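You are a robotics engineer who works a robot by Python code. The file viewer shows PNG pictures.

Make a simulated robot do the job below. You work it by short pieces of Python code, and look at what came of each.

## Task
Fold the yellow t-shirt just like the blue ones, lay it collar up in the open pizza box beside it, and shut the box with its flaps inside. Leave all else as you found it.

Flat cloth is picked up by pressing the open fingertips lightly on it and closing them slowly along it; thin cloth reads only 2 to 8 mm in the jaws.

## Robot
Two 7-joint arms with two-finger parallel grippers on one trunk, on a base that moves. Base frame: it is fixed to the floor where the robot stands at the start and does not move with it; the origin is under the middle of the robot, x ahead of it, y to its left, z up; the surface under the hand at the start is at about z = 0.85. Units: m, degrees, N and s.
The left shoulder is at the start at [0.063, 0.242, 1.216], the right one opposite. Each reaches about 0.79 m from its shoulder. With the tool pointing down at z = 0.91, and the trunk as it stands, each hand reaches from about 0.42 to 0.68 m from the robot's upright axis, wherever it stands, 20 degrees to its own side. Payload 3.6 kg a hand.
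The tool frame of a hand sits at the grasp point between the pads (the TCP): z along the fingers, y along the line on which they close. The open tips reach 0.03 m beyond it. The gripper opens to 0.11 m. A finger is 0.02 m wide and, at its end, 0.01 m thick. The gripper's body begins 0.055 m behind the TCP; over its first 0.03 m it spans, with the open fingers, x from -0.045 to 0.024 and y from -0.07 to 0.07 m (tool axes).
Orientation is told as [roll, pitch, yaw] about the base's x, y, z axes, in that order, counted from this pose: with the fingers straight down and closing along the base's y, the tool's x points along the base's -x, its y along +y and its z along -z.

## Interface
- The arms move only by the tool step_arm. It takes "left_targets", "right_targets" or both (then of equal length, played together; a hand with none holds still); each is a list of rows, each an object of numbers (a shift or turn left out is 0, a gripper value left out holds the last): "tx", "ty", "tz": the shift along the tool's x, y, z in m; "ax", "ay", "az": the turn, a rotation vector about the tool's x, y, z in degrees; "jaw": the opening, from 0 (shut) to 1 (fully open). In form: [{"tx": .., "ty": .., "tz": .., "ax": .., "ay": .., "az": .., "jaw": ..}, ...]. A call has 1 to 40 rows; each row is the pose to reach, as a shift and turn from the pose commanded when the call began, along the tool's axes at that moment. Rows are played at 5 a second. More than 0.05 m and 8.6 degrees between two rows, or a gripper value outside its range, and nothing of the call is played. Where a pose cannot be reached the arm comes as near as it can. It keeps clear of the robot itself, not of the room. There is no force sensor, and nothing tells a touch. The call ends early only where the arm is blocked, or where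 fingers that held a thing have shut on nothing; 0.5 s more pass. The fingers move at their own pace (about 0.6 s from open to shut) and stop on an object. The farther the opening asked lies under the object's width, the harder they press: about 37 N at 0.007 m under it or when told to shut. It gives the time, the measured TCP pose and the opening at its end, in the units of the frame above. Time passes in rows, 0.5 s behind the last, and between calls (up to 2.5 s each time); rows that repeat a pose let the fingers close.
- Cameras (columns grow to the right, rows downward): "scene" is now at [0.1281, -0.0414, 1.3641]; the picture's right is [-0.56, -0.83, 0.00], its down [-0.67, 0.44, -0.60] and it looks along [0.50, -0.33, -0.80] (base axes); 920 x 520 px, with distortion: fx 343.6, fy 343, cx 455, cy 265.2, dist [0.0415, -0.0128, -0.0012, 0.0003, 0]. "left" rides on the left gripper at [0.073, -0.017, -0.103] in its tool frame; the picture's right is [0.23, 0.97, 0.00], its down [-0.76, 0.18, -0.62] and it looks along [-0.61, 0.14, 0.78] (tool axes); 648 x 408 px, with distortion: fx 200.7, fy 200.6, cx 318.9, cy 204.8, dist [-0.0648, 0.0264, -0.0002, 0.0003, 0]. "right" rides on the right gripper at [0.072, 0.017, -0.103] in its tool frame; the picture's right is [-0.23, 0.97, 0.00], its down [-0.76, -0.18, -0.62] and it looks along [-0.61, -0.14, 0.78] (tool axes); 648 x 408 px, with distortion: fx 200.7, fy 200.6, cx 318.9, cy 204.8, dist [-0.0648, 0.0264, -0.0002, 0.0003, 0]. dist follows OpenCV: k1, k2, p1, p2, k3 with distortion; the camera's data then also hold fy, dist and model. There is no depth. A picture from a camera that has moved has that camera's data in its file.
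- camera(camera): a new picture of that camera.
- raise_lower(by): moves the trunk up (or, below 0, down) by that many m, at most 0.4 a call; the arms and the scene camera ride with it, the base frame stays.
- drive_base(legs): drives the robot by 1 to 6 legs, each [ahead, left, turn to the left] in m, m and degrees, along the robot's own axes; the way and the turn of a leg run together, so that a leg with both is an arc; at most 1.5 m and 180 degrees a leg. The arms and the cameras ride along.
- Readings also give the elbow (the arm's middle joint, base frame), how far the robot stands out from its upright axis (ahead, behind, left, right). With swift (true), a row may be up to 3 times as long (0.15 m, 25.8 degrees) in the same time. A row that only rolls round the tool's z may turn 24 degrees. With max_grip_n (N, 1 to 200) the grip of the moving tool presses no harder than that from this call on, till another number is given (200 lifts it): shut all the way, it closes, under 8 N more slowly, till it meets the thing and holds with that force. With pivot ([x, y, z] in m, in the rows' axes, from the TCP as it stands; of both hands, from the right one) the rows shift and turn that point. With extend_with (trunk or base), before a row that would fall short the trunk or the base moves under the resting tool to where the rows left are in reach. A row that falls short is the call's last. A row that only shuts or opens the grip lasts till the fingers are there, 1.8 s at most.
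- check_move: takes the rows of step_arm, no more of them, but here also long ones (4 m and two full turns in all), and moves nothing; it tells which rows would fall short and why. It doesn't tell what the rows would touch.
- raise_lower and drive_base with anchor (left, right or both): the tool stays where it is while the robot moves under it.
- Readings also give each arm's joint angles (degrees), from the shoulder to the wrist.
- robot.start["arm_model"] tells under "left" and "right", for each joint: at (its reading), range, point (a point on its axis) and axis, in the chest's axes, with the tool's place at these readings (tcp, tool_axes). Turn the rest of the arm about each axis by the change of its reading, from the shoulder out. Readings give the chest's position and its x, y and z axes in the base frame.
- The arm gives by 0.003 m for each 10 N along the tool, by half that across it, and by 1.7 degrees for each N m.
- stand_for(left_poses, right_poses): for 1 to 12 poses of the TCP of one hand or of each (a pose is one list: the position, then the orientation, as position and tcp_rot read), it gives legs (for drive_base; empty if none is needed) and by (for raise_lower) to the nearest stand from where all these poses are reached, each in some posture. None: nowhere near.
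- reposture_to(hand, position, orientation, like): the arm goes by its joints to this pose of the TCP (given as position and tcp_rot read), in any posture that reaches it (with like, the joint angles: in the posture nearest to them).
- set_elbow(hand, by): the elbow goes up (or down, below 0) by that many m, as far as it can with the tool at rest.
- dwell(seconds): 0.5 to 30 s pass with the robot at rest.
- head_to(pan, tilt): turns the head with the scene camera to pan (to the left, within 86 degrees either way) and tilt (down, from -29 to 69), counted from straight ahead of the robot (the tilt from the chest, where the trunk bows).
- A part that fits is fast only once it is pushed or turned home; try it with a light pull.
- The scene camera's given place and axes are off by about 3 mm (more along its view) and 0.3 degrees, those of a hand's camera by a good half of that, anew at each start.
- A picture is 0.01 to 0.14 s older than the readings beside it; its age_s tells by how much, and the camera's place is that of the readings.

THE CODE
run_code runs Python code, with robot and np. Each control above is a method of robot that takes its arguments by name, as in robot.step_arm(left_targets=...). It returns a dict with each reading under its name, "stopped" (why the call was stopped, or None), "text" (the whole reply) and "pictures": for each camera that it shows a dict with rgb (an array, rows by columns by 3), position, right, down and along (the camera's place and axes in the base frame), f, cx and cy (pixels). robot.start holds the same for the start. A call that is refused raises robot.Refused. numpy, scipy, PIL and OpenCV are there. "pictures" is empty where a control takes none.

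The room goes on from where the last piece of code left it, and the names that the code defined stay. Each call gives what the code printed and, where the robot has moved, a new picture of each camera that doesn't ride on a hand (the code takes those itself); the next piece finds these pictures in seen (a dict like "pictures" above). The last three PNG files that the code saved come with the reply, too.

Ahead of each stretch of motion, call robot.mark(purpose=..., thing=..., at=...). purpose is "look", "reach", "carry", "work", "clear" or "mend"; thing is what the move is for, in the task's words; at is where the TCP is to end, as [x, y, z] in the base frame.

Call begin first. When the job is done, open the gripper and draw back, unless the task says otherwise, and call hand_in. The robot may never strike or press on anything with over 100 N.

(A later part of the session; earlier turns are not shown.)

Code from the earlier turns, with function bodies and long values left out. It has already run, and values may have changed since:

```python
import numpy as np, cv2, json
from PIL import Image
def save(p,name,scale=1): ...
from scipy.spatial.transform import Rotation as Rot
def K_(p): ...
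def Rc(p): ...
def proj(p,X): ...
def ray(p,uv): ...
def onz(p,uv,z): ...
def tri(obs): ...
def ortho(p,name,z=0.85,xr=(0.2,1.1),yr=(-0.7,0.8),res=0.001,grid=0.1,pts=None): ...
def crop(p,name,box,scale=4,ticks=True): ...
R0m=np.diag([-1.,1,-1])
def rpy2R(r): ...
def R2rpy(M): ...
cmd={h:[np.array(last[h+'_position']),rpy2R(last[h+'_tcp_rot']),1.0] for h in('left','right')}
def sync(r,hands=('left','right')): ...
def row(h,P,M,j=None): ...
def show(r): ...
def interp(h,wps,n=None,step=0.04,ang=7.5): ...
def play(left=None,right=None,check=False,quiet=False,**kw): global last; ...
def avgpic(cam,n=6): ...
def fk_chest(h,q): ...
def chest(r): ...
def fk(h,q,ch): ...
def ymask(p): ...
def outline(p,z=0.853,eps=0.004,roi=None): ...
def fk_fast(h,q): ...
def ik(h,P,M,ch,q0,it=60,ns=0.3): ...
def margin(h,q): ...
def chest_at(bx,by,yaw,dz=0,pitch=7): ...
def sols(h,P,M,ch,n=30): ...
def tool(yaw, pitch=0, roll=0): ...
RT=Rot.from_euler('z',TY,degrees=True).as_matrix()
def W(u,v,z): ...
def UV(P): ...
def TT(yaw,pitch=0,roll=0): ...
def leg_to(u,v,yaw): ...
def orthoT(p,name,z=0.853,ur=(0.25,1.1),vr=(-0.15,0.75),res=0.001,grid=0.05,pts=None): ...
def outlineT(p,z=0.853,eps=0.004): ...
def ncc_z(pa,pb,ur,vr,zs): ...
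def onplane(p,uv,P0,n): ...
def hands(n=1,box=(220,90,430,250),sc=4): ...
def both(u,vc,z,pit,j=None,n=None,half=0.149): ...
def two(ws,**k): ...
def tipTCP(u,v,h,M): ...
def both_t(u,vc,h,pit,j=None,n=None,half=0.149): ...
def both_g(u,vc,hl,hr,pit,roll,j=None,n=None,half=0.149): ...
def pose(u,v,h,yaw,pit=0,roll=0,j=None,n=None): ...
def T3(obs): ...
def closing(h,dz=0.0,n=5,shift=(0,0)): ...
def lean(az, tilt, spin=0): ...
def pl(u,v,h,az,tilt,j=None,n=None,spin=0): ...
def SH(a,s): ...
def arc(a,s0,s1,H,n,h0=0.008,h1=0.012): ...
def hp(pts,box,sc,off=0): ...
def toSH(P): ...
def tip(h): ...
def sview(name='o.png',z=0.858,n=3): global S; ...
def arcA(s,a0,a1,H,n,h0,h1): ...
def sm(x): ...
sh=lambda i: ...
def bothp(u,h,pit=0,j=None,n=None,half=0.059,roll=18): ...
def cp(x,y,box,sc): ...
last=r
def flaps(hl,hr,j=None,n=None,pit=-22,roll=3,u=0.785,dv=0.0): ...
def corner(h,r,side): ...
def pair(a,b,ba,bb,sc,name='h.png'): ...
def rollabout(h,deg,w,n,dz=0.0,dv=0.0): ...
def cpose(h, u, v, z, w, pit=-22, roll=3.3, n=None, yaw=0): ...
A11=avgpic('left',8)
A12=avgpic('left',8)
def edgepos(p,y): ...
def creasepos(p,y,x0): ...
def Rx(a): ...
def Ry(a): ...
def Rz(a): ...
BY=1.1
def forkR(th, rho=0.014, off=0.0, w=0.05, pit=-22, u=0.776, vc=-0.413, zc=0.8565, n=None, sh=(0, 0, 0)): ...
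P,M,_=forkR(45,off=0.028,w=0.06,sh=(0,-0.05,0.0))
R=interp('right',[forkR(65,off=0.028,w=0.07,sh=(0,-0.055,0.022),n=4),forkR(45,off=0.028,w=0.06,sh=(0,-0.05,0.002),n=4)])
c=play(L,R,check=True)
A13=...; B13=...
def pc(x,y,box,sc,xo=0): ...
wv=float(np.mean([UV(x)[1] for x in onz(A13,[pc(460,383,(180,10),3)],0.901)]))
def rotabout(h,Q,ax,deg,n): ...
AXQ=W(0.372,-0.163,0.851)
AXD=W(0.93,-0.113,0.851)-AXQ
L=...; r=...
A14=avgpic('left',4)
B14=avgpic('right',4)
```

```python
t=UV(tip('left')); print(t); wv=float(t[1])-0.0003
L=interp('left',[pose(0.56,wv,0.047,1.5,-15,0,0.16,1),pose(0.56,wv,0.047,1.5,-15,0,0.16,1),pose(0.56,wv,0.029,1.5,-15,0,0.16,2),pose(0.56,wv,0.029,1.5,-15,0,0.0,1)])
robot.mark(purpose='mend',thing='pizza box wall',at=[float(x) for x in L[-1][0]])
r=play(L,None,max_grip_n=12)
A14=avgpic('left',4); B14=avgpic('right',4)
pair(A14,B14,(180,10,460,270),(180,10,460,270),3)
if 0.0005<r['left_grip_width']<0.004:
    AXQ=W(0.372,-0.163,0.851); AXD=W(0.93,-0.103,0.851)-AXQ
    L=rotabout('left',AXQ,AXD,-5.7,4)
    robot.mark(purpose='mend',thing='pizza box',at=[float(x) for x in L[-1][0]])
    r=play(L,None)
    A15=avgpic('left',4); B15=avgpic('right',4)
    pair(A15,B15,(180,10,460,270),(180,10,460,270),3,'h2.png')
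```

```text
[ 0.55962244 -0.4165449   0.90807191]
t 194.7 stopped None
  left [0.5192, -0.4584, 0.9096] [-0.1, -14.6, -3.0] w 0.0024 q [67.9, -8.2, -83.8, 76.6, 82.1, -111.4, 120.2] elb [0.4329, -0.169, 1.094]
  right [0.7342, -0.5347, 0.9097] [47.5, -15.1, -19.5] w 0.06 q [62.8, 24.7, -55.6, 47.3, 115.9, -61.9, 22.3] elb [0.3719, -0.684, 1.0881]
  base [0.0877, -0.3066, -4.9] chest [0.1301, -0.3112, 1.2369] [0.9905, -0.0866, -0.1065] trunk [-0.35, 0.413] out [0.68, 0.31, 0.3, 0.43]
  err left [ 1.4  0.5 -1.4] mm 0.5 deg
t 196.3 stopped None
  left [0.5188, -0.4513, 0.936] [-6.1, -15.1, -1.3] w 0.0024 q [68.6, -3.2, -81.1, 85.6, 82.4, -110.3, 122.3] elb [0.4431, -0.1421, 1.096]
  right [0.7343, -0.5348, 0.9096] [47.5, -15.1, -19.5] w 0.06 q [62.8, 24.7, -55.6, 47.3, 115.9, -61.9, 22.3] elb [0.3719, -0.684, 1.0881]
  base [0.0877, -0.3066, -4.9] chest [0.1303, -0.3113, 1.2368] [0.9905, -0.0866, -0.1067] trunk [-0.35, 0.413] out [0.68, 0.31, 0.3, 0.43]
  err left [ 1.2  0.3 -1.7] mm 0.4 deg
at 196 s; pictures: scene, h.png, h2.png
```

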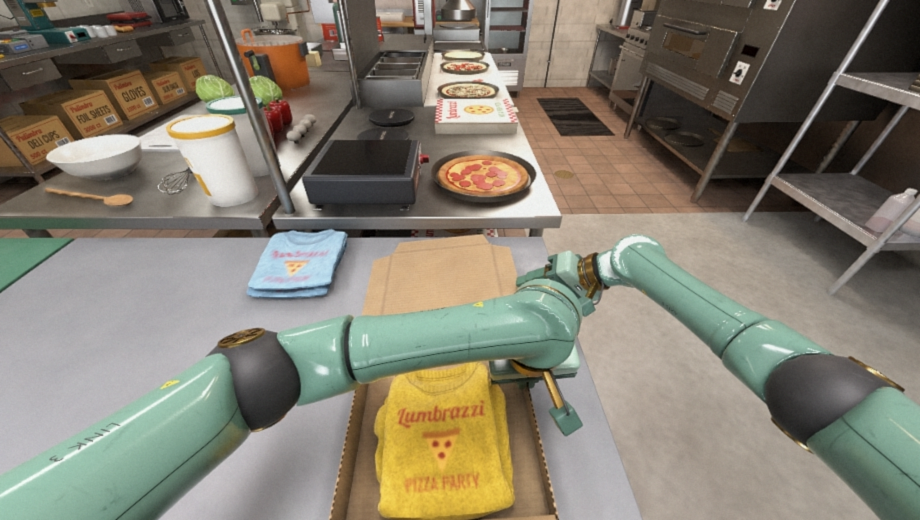

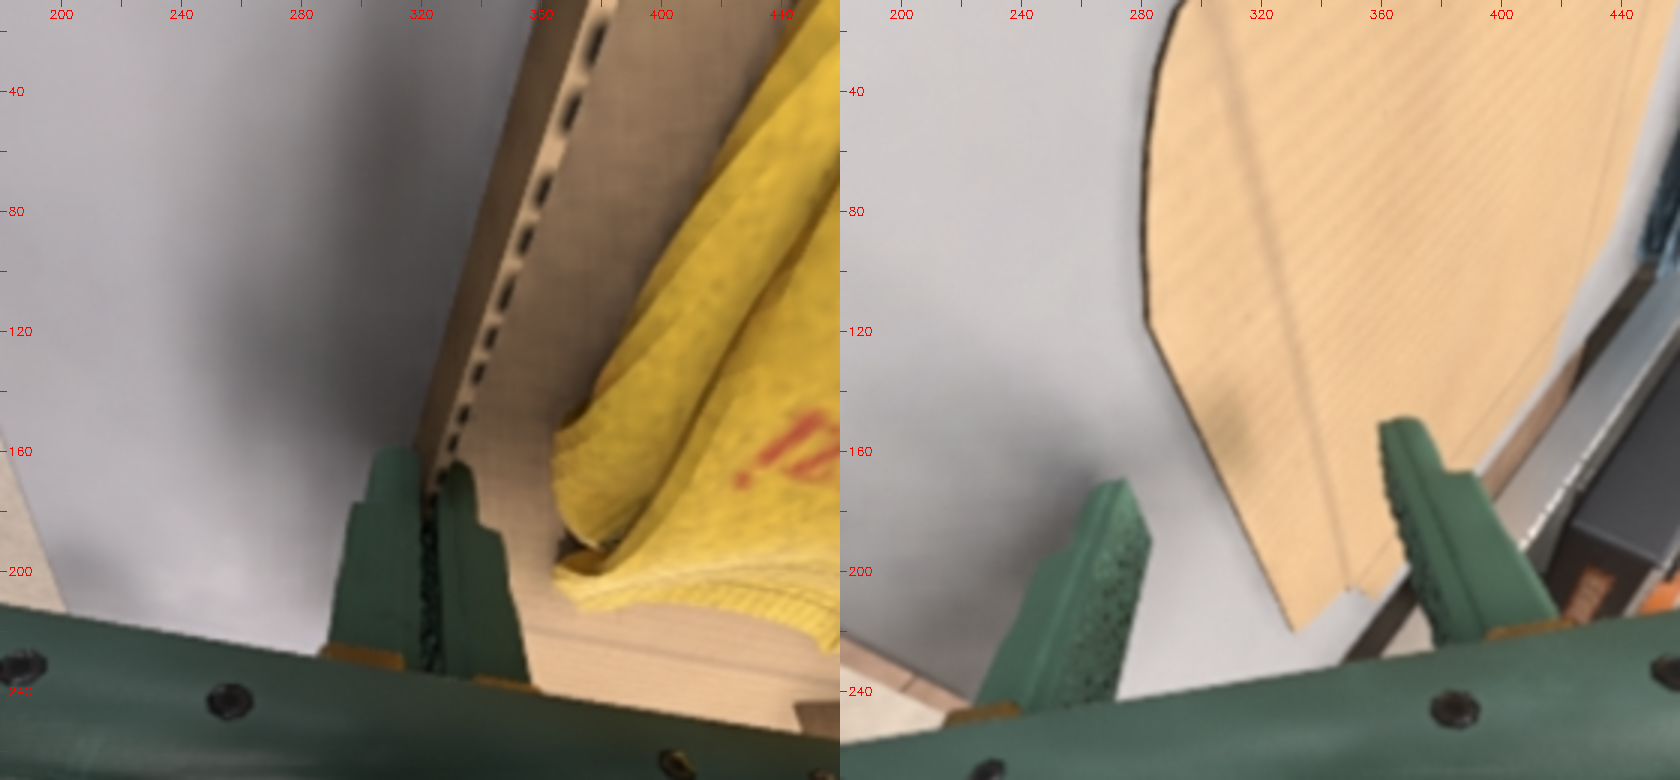

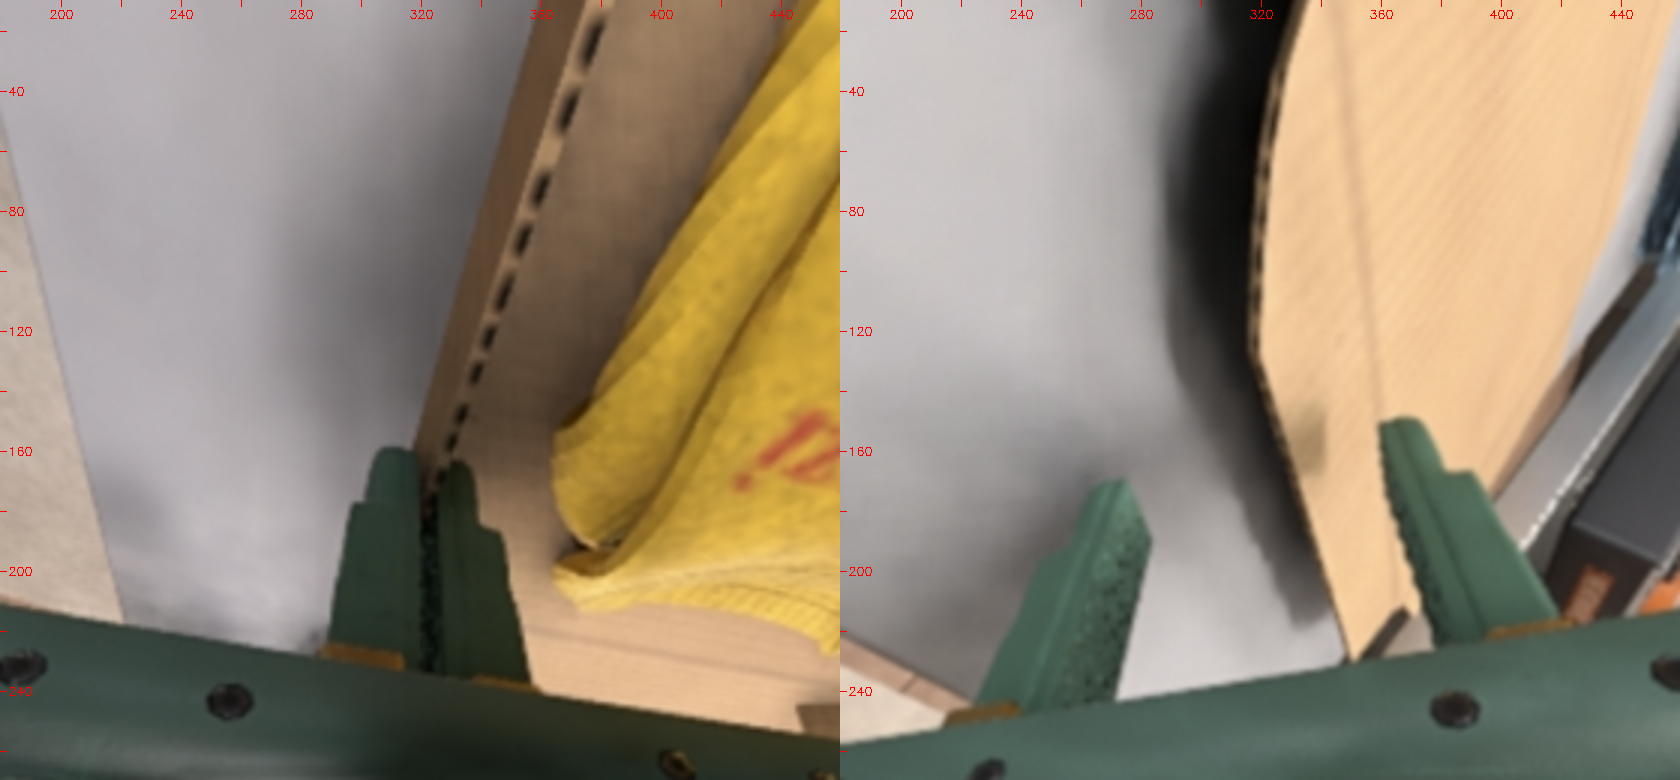

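```python
X0=onz(B14,[pc(1150,325,(180,10),3,840),pc(1295,630,(180,10),3,840),pc(1297,385,(180,10),3,840)],0.858)
print([UV(x).round(4) for x in X0])
off=W(0,0.002,0.005)-W(0,0,0)
for a in (4.5,5,5.7):
    Rr=Rot.from_rotvec(AXD/np.linalg.norm(AXD)*np.radians(-a)).as_matrix()
    X1=(X0-off-AXQ)@Rr.T+AXQ+off
    print(a,[UV(x).round(4) for x in X1],proj(B15,X1).round(1).tolist())
print(pc(1258,352,(180,10),3,840),pc(1353,663,(180,10),3,840))
```

```text
[array([ 0.7524, -0.4478,  0.858 ]), array([ 0.939 , -0.4377,  0.858 ]), array([ 0.8071, -0.4043,  0.858 ])]
4.5 [array([ 0.7523, -0.4466,  0.8836]), array([ 0.9388, -0.4365,  0.8843]), array([ 0.807 , -0.4032,  0.8806])] [[310.4, 127.0], [346.0, 228.1], [351.4, 144.7]]
5 [array([ 0.7523, -0.4464,  0.8864]), array([ 0.9388, -0.4363,  0.8873]), array([ 0.8069, -0.403 ,  0.8831])] [[313.9, 128.1], [347.7, 229.1], [353.7, 145.5]]
5.7 [array([ 0.7522, -0.446 ,  0.8904]), array([ 0.9388, -0.4359,  0.8913]), array([ 0.8069, -0.4026,  0.8866])] [[318.9, 129.5], [350.2, 230.3], [357.0, 146.5]]
(318.83333333333337, 126.83333333333333) (350.5, 230.5)
at 196 s; pictures: none, as the robot has not moved
```

```python
BY=3.0; VC=-0.413
R=interp('right',[forkR(45,off=0.0205,w=0.044,vc=VC,n=3)])
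P,M,_=R[-1]; print(UV(P+M@[0.01,-0.022,0.03]).round(4),UV(P+M@[0.01,-0.032,0.03]).round(4),UV(P+M@[0.01,0.022,0.03]).round(4))
c=play(None,R,check=True)
if 'every' in c['text']:
    robot.mark(purpose='reach',thing='right side flap of the pizza box lid',at=[float(x) for x in R[-1][0]])
    r=play(None,R,max_grip_n=30)
    A16=avgpic('left',2); B16=avgpic('right',4)
    pair(A16,B16,(180,10,460,270),(180,10,460,270),3)
```

```text
[ 0.7766 -0.4239  0.8653] [ 0.7769 -0.431   0.8583] [ 0.7749 -0.3929  0.8965]
every row is in reach
t 197.3 stopped None
  left [0.5186, -0.4514, 0.9364] [-6.1, -15.1, -1.3] w 0.0024 q [68.6, -3.2, -81.1, 85.6, 82.4, -110.3, 122.4] elb [0.4431, -0.1421, 1.096]
  right [0.739, -0.4902, 0.9032] [47.5, -15.0, -17.8] w 0.0438 q [63.4, 19.3, -56.4, 44.5, 113.6, -60.5, 22.4] elb [0.3842, -0.6571, 1.0849]
  base [0.0877, -0.3066, -4.9] chest [0.1304, -0.3111, 1.2368] [0.9905, -0.0867, -0.1067] trunk [-0.35, 0.413] out [0.68, 0.31, 0.3, 0.4]
  err right [ 0.2  0.1 -0. ] mm 0.6 deg
at 197 s; pictures: scene, h.png
```

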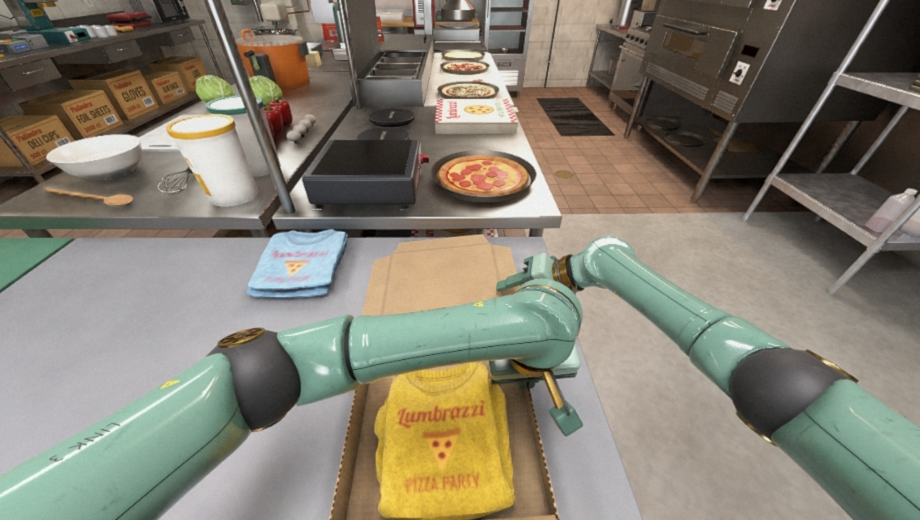

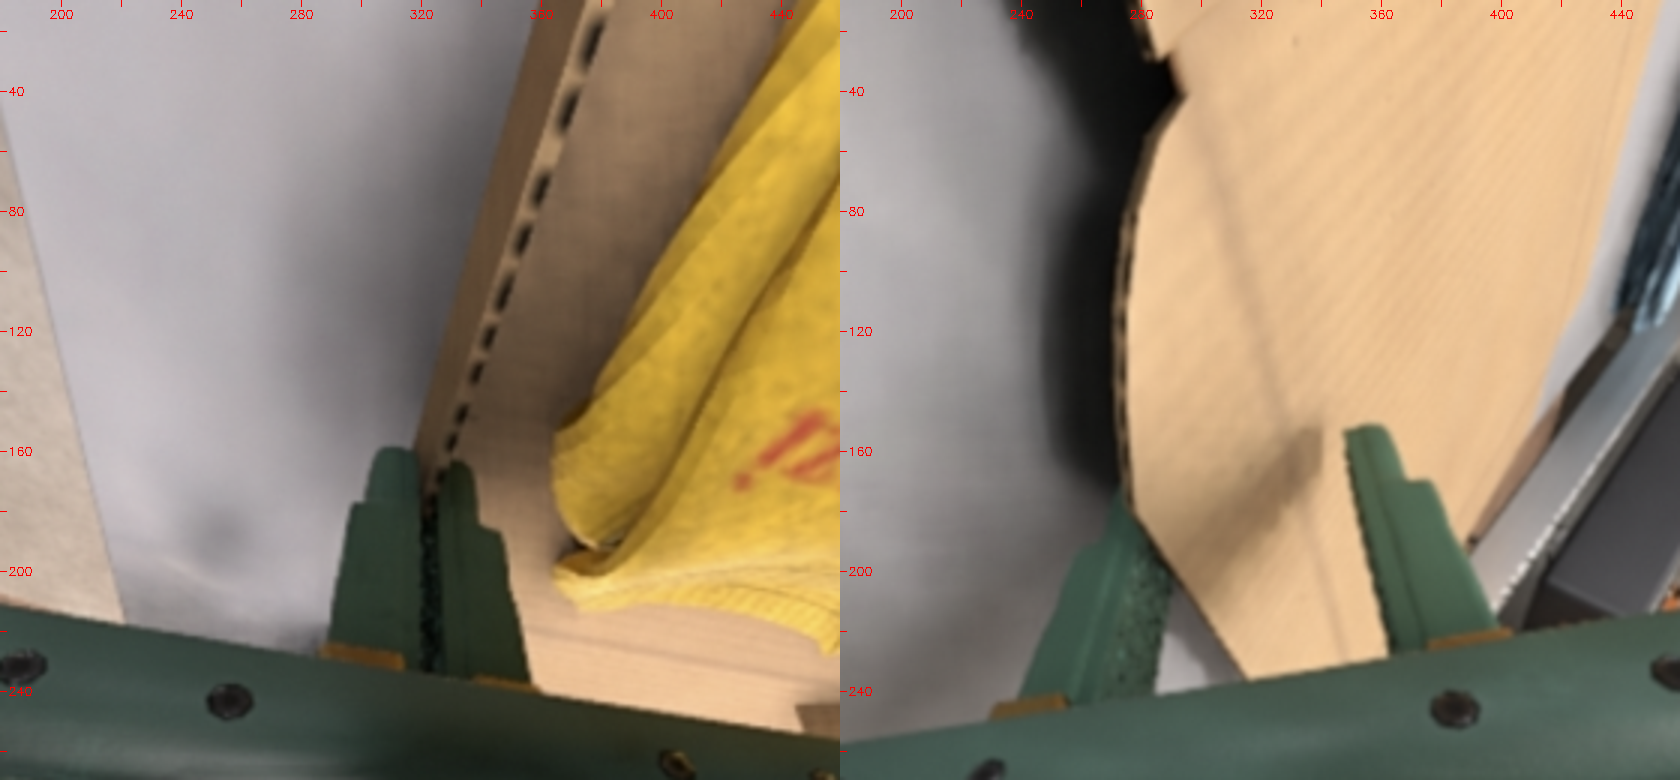

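```python
R=[(cmd['right'][0],cmd['right'][1],0.0)]
L=[(cmd['left'][0],cmd['left'][1],0.33)]
robot.mark(purpose='work',thing='right side flap of the pizza box lid',at=[float(x) for x in R[-1][0]])
r=play(L,R,max_grip_n=30)
A17=avgpic('left',2); B17=avgpic('right',4)
pair(A17,B17,(180,10,460,270),(180,10,460,270),3)
```

```text
t 199.0 stopped None
  left [0.5187, -0.4516, 0.9363] [-6.1, -15.1, -1.3] w 0.0363 q [68.6, -3.3, -81.1, 85.5, 82.4, -110.3, 122.3] elb [0.4429, -0.1429, 1.0958]
  right [0.7381, -0.49, 0.9027] [48.2, -15.4, -17.7] w 0.0021 q [62.9, 19.5, -55.8, 44.8, 113.9, -60.2, 21.4] elb [0.382, -0.657, 1.083]
  base [0.0877, -0.3066, -4.9] chest [0.1303, -0.3112, 1.2368] [0.9905, -0.0866, -0.1066] trunk [-0.35, 0.413] out [0.68, 0.31, 0.3, 0.4]
  err left [ 1.1 -0.  -1.4] mm 0.4 deg
  err right [-0.7  0.3 -0.5] mm 1.0 deg
at 199 s; pictures: scene, h.png
```

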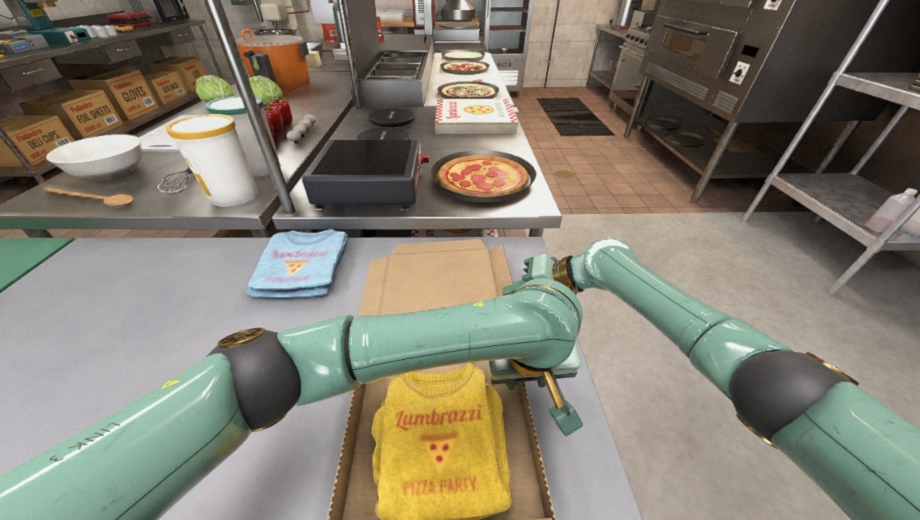

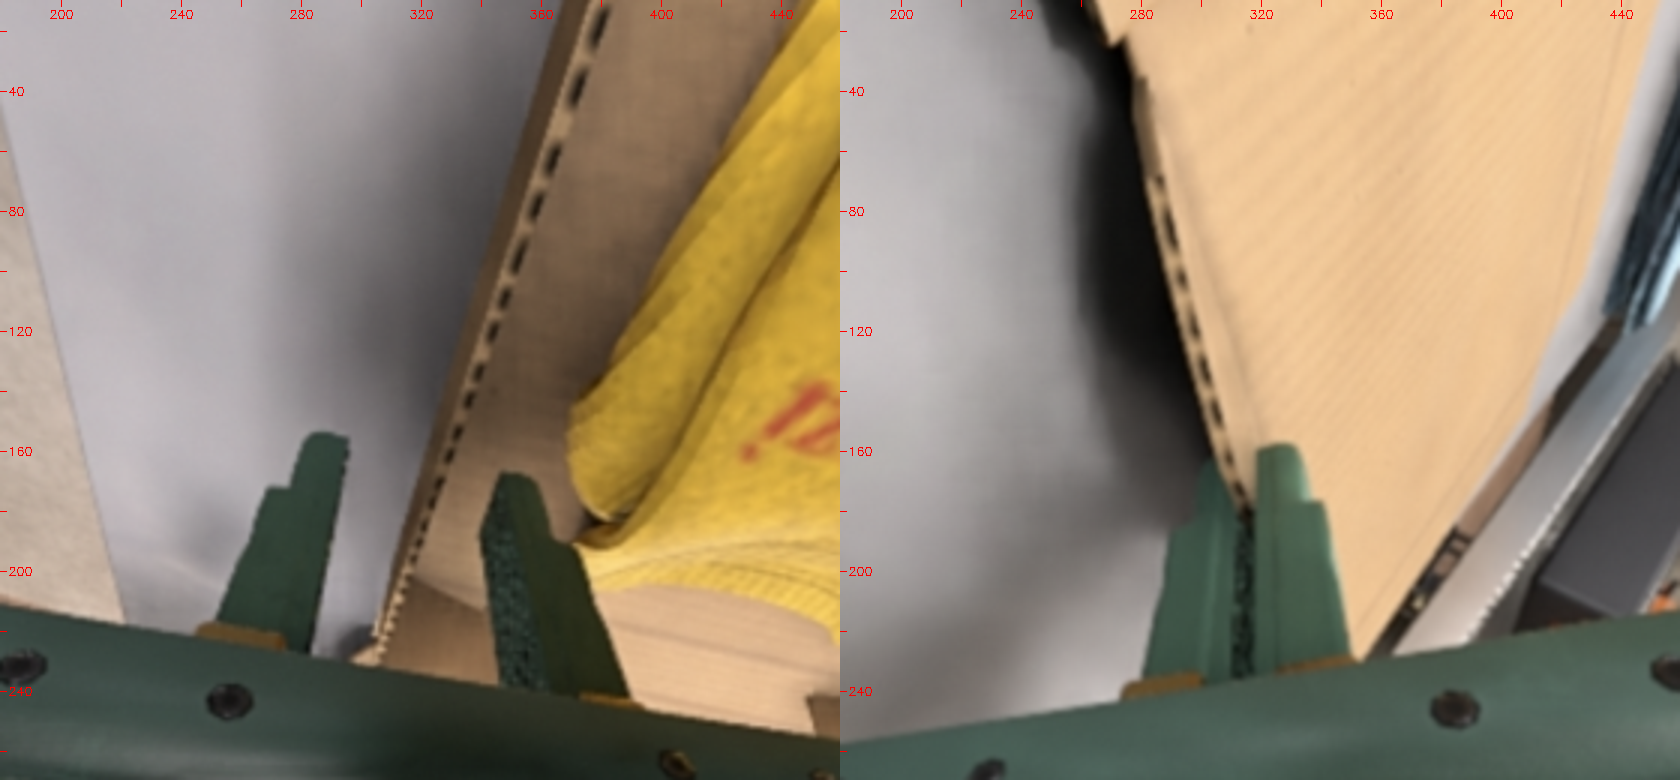

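```python
def intool(h,p,uv,axis,val,r=None):
    r=r or last; P=np.array(r[h+'_position']); M=rpy2R(r[h+'_tcp_rot'])
    d=M.T@ray(p,uv)[0]; o=M.T@(p['position']-P); t=(val-o[axis])/d[axis]; return (o+d*t).round(4)
crop(B17,'b.png',(260,10,370,210),scale=5)
print(intool('right',B17,(314,180.5),0,0.01),intool('right',B17,(322,157.5),0,0.01))
P=np.array(last['right_position']); M=rpy2R(last['right_tcp_rot'])
im=Image.fromarray(B17['rgb']).crop((260,10,370,210)).resize((550,1000),Image.BICUBIC); im=np.array(im)
ud=RT@Rz(BY)@np.array([1,0,0]); dd=RT@Rz(BY)@np.array([0,-np.cos(np.radians(45)),np.sin(np.radians(45))])
Q=P+M@np.array([0.01,0.0015,0.03])
for rho,col in ((0.010,(255,0,0)),(0.018,(0,0,255)),(0.026,(0,160,0))):
    for s in np.arange(-0.08,0.01,0.01):
        x,y=proj(B17,Q-dd*rho+ud*s)[0]; cv2.circle(im,(int((x-260+.5)*5),int((y-10+.5)*5)),2,col,-1)
Image.fromarray(im).save('b.png')
```

```text
[ 0.01   -0.0012  0.003 ] [0.01   0.0042 0.0329]
at 199 s; pictures: b.png
```

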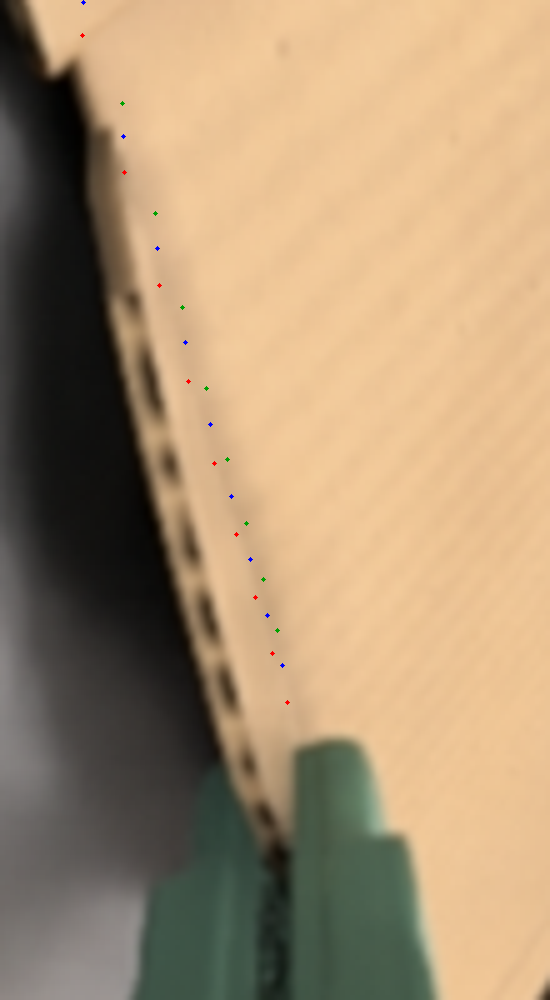

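```python
wps=[]; N=11
for i in range(1,N+1):
    s=i/N; BY=3.0-2.0*s
    th=45+(105-45)*s**1.25
    wps.append(forkR(th,rho=0.016,off=0.0,w=0.0,vc=-0.3985+(-0.419+0.3985)*s,zc=0.857+0.0135*max(0,1-s*2.5),n=1))
R=interp('right',wps)
L=interp('left',[pose(0.555,-0.40,0.088,1.5,-15,-5,0.33,2),pose(0.50,-0.20,0.095,0,-12,-2,0.3,6),pose(0.49,-0.163,0.066,0,-12,0,0.28,3)])
c=play(L,R,check=True)
if 'every' in c['text']:
    robot.mark(purpose='work',thing='right side flap of the pizza box lid',at=[float(x) for x in R[-1][0]])
    r=play(L,R)
    A18=avgpic('left',4); B18=avgpic('right',4)
    pair(A18,B18,(180,10,460,270),(180,10,460,270),3)
    S9=avgpic('scene',4); crop(S9,'c.png',(310,200,600,520),scale=4)
```

```text
every row is in reach
t 202.0 stopped None
  left [0.4694, -0.2, 0.9475] [0.2, -12.0, -4.7] w 0.0303 q [67.4, 41.1, -81.3, 130.4, 93.9, -116.9, 124.9] elb [0.411, 0.091, 1.117]
  right [0.7392, -0.4659, 0.9038] [-15.8, -21.4, 2.0] w 0.0021 q [78.8, 1.3, -89.1, 41.1, 75.8, -83.9, 68.6] elb [0.428, -0.558, 1.1431]
  base [0.0877, -0.3066, -4.9] chest [0.1299, -0.311, 1.2369] [0.9906, -0.0867, -0.1061] trunk [-0.35, 0.413] out [0.68, 0.31, 0.49, 0.3]
  err left [-0.1  0.5 -0.8] mm 0.3 deg
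  err right [-0.3  0.3  0.9] mm 0.5 deg
at 202 s; pictures: scene, h.png, c.png
```

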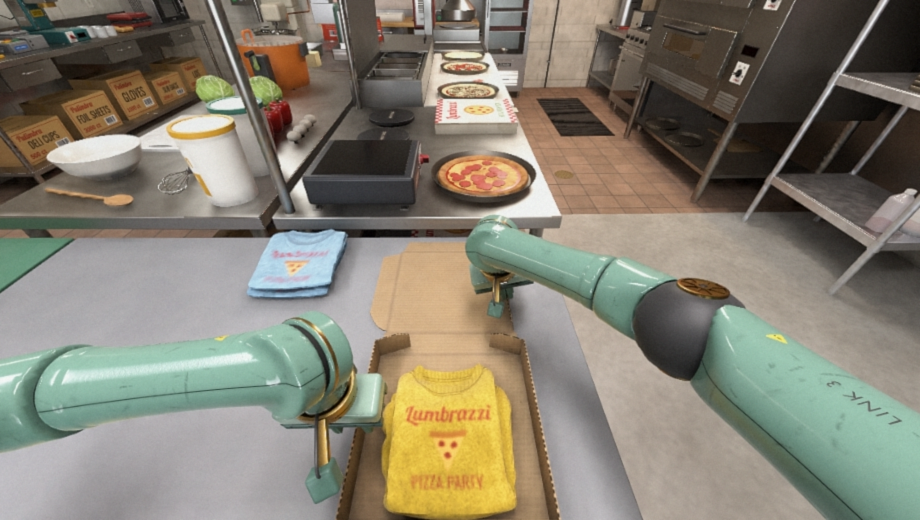

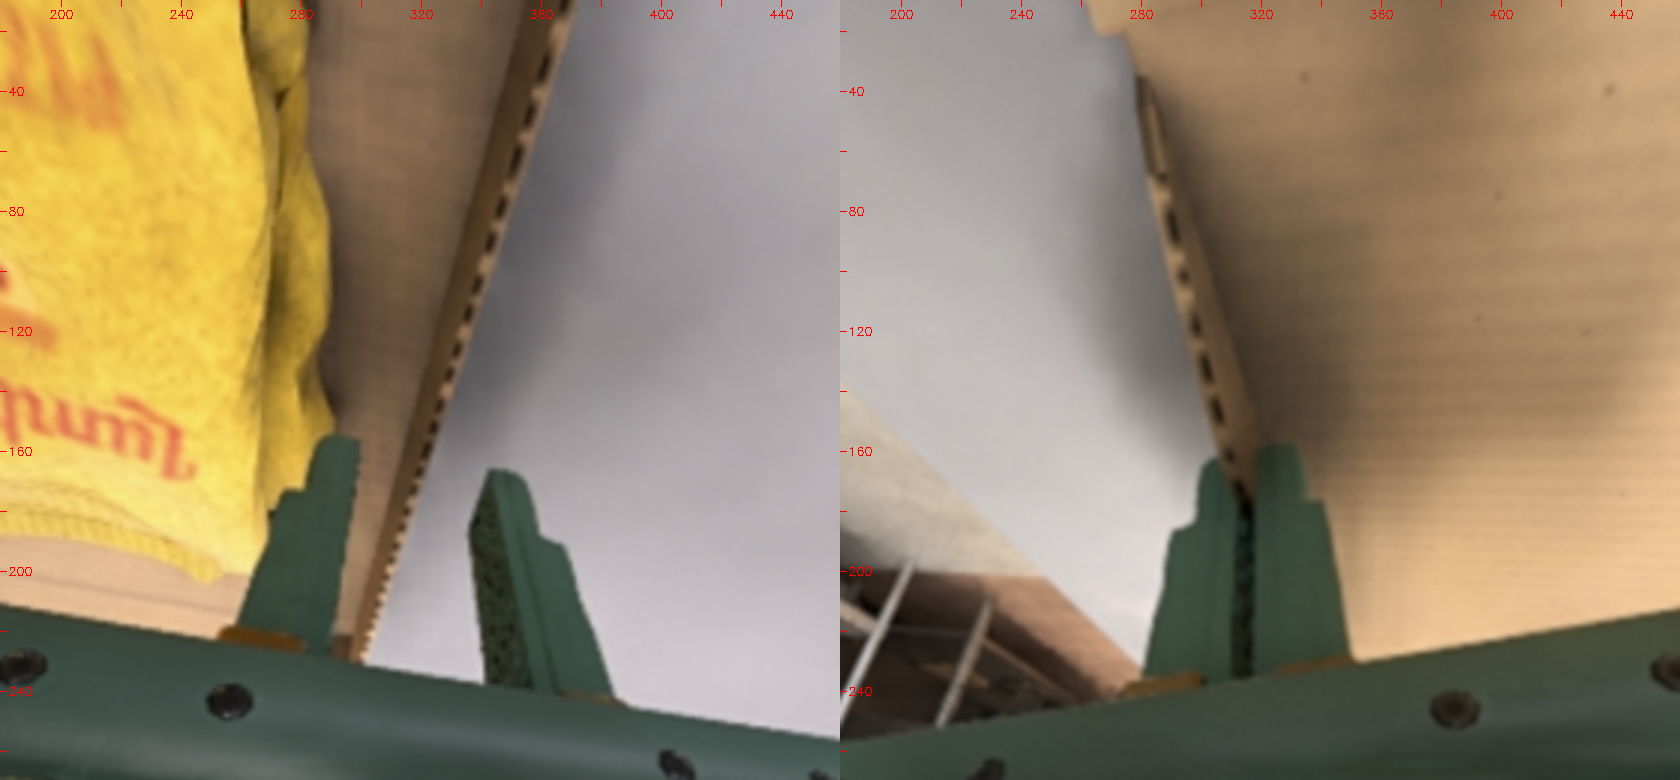

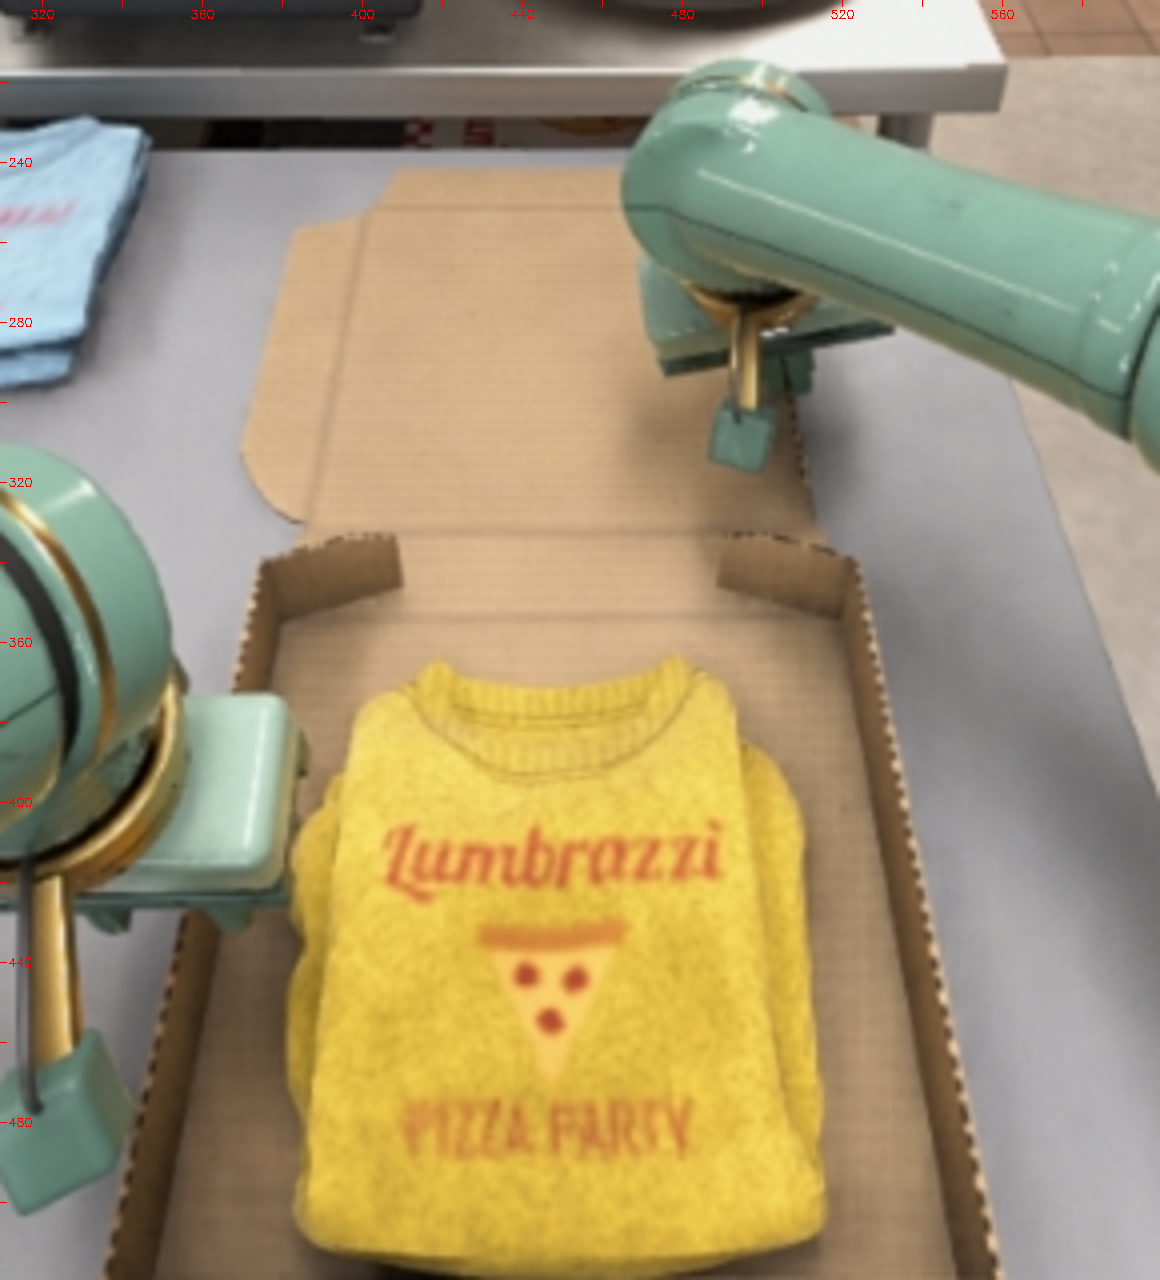

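```python
wl=[UV(x).round(4) for x in onz(A18,[pc(568,5,(180,10),3),pc(440,395,(180,10),3),pc(366,650,(180,10),3)],0.901)]; print(wl)
print('B notch',[UV(x).round(4) for x in onz(B18,[pc(1127,33,(180,10),3,840),pc(1098,36,(180,10),3,840)],0.858)])
print('scene A,B',[UV(x).round(4) for x in onz(S9,[pc(560,617,(310,200),4),pc(560,533,(310,200),4),pc(283,615,(310,200),4),pc(843,617,(310,200),4)],0.853)])
wv=float(np.interp(0.49,[w[0] for w in wl],[w[1] for w in wl])); wy=np.degrees(np.arctan2(wl[2][1]-wl[0][1],wl[2][0]-wl[0][0])); print(wv,wy)
L=interp('left',[pose(0.49,wv,0.04,wy,-12,0,0.15,2),pose(0.49,wv,0.022,wy,-12,0,0.13,2),pose(0.49,wv,0.022,wy,-12,0,0.0,1)])
robot.mark(purpose='reach',thing='left wall of the pizza box',at=[float(x) for x in L[-1][0]])
r=play(L,None,max_grip_n=32)
A19=avgpic('left',4)
crop(A19,'a.png',(180,10,460,270),3)
```

```text
[array([ 0.3988, -0.1592,  0.901 ]), array([ 0.4736, -0.1614,  0.901 ]), array([ 0.5922, -0.1615,  0.901 ])]
B notch [array([ 0.6983, -0.4186,  0.858 ]), array([ 0.698 , -0.4232,  0.858 ])]
scene A,B [array([ 0.6517, -0.2946,  0.853 ]), array([ 0.7019, -0.2945,  0.853 ]), array([ 0.6545, -0.1634,  0.853 ]), array([ 0.6506, -0.4286,  0.853 ])]
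-0.16141382799325463 -0.6813551232053299
t 203.8 stopped None
  left [0.4696, -0.1987, 0.9039] [0.2, -11.9, -5.1] w 0.0021 q [59.8, 40.8, -81.0, 126.7, 84.1, -112.6, 118.9] elb [0.3938, 0.0911, 1.0869]
  right [0.7394, -0.4657, 0.9038] [-15.8, -21.3, 2.0] w 0.0021 q [78.9, 1.4, -89.1, 41.3, 75.8, -84.1, 68.8] elb [0.428, -0.558, 1.1431]
  base [0.0877, -0.3066, -4.9] chest [0.1303, -0.311, 1.2365] [0.9905, -0.0867, -0.1066] trunk [-0.35, 0.413] out [0.68, 0.31, 0.49, 0.3]
  err left [-0.   0.2 -0.4] mm 0.2 deg
at 204 s; pictures: scene, a.png
```

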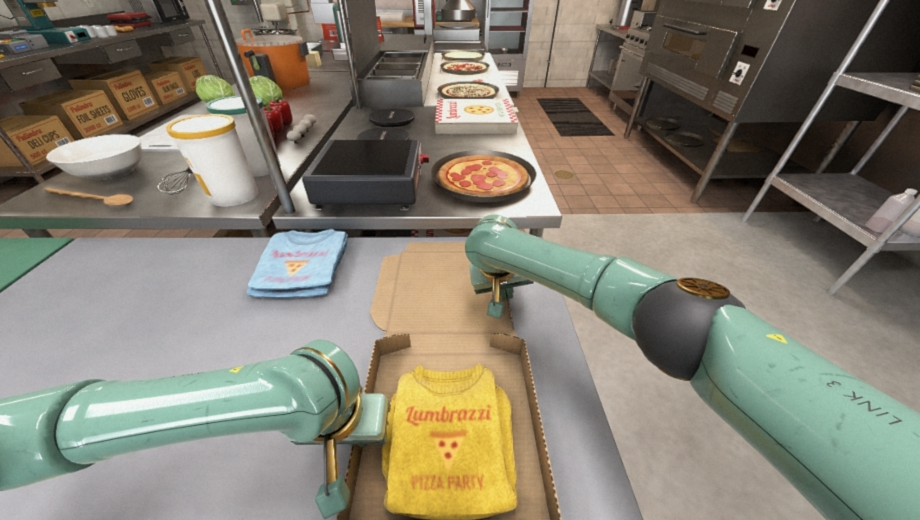

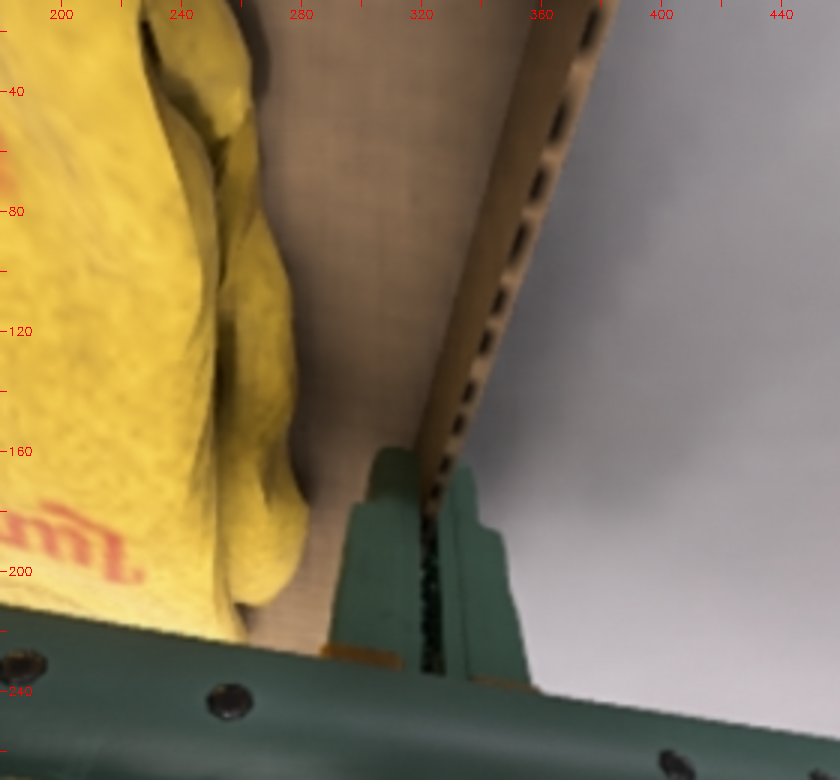

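```python
BY=1.0
AR=W(0.648,-0.42,0.857); VAX=RT@Rz(0.4)@np.array([0,1,0])
def lidR(phi,th,slip=0.0,w=0.0,n=1,beta=0.0):
    P,M,j=forkR(th,rho=0.016,w=w,vc=-0.419,zc=0.857)
    G=P+M@np.array([0.001,0,0.018])
    Rs=Rot.from_rotvec(M[:,1]*np.radians(slip)).as_matrix(); P=G+Rs@(P-G); M=Rs@M
    Bq=AR+RT@np.array([0.05,0,0])
    Rb=Rot.from_rotvec(-VAX*np.radians(beta)).as_matrix(); P=Bq+Rb@(P-Bq); M=Rb@M
    Ra=Rot.from_rotvec(-VAX*np.radians(phi)).as_matrix()
    return (AR+Ra@(P-AR),Ra@M,j,n)
ph=[4,10,17,24,31,38,45,52,58]
R=interp('right',[lidR(p,105-8*p/58) for p in ph])
Rall=R+[lidR(p,97,slip=p-58)[:3] for p in (64,71,78,85,91)]
q=last['right_joint angles']
for P,M,j in Rall[::2]+[Rall[-1]]:
    q,e,ea,pts=ik('right',P,M,chest(last),q,ns=0.05)
    print(UV(P).round(3),np.round(R2rpy(M),0),q.round(0),round(e,4),'elbow',UV(pts[3]).round(2),'cam',UV(P+M@[0.072,0.017,-0.103]).round(3))
c=play(None,Rall,check=True)
```

```text
[ 0.77  -0.407  0.912] [-16. -25.   2.] [ 77.   6. -85.  51.  69. -87.  74.] 0.0 elbow [ 0.47 -0.55  1.13] cam [ 0.66  -0.376  0.966]
[ 0.755 -0.409  0.938] [-16. -38.   3.] [ 74.  15. -83.  73.  55. -90.  90.] 0.0 elbow [ 0.46 -0.6   1.12] cam [ 0.635 -0.379  0.968]
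[ 0.732 -0.41   0.962] [-16. -52.   3.] [ 67.  21. -80.  89.  38. -94. 100.] 0.0 elbow [ 0.44 -0.63  1.09] cam [ 0.608 -0.383  0.963]
[ 0.704 -0.412  0.979] [-17. -66.   6.] [ 58.  25. -75. 100.  17. -95. 104.] 0.0 elbow [ 0.41 -0.65  1.06] cam [ 0.583 -0.387  0.951]
[ 0.675 -0.414  0.989] [-23. -79.  13.] [ 47.  27. -72. 106.  -5. -92. 107.] 0.0 elbow [ 0.37 -0.66  1.02] cam [ 0.563 -0.391  0.934]
[ 0.645 -0.414  0.996] [-16. -80.   5.] [ 39.  26. -65. 112.  -9. -93. 102.] 0.0 elbow [ 0.34 -0.65  0.99] cam [ 0.533 -0.388  0.941]
[ 0.612 -0.414  0.995] [ -7. -80.  -4.] [ 30.  24. -60. 118. -14. -93.  98.] 0.0 elbow [ 0.3  -0.65  0.97] cam [ 0.501 -0.385  0.941]
[ 0.598 -0.414  0.992] [ -3. -80.  -8.] [ 25.  23. -57. 120. -18. -91.  95.] 0.0 elbow [ 0.28 -0.64  0.96] cam [ 0.487 -0.385  0.939]
every row is in reach
at 204 s; pictures: scene
```

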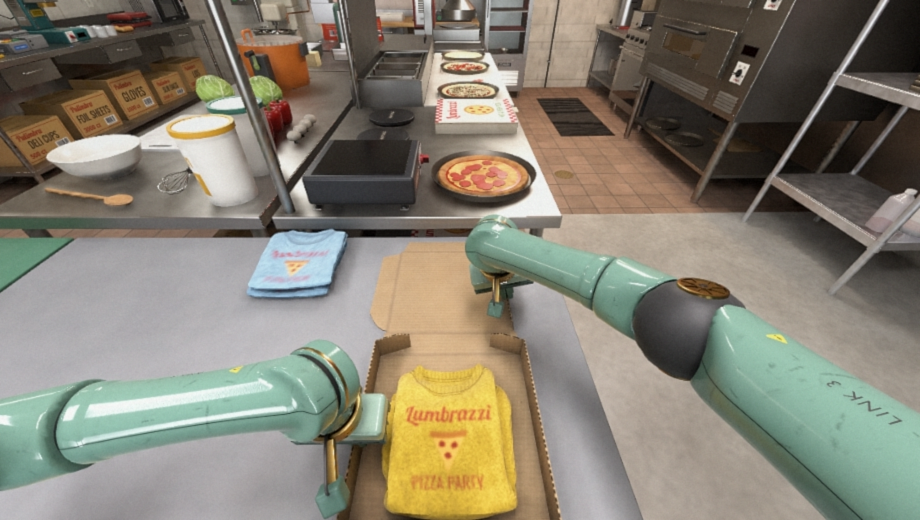

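```python
robot.mark(purpose='work',thing='pizza box lid',at=[float(x) for x in R[-1][0]])
r=play(None,R)
A20=avgpic('left',2); B20=avgpic('right',4)
Image.fromarray(np.hstack([A20['rgb'],B20['rgb']])).resize((1944,612),Image.BICUBIC).save('h.png')
S10=avgpic('scene',4); crop(S10,'c.png',(310,120,620,440),scale=4)
```

```text
STOPPED time: 206.8
left_position: [0.4699, -0.1986, 0.9044]
left_tcp_rot: [0.0, -11.3, -5.2]
left_grip_width: 0.0021
left_joint angles: [59.9, 40.9, -80.8, 126.5, 84.8, -112.3, 118.3]
left_elbow: [0.394, 0.0921, 1.0881]
right_position: [0.6395, -0.4645, 0.9892]
right_tcp_rot: [-22.0, -79.3, 12.0]
right_grip_width: 0.0
right_joint angles: [72.9, 27.5, -103.1, 105.9, 15.6, -105.8, 135.1]
right_elbow: [0.3809, -0.6951, 1.1138]
right joints allow a turn about the tool's z of: [120.0, -350.0]
trunk travel left (down, up): [-0.35, 0.413]
robot x, y, heading: [0.0877, -0.3066, -4.9]
stands out: [0.59, 0.31, 0.49, 0.43]
chest position: [0.1304, -0.3111, 1.2366]
chest axes: [[0.9905, -0.0866, -0.1068], [0.0871, 0.9962, -0.0001], [0.1064, -0.0092, 0.9943]]
head pan, tilt: [-0.1, 40.0]
stopped in row 9 (right hand): the held thing left the tool; the commanded pose is now the measured one
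t 206.8 stopped stopped in row 9 (right hand): the held thing left the tool; the commanded pose is now the measured one
  left [0.4699, -0.1986, 0.9044] [0.0, -11.3, -5.2] w 0.0021 q [59.9, 40.9, -80.8, 126.5, 84.8, -112.3, 118.3] elb [0.394, 0.0921, 1.0881]
  right [0.6395, -0.4645, 0.9892] [-22.0, -79.3, 12.0] w 0.0 q [72.9, 27.5, -103.1, 105.9, 15.6, -105.8, 135.1] elb [0.3809, -0.6951, 1.1138]
  base [0.0877, -0.3066, -4.9] chest [0.1304, -0.3111, 1.2366] [0.9905, -0.0866, -0.1068] trunk [-0.35, 0.413] out [0.59, 0.31, 0.49, 0.43]
  err right [0. 0. 0.] mm 0.0 deg
at 207 s; pictures: scene, h.png, c.png
```

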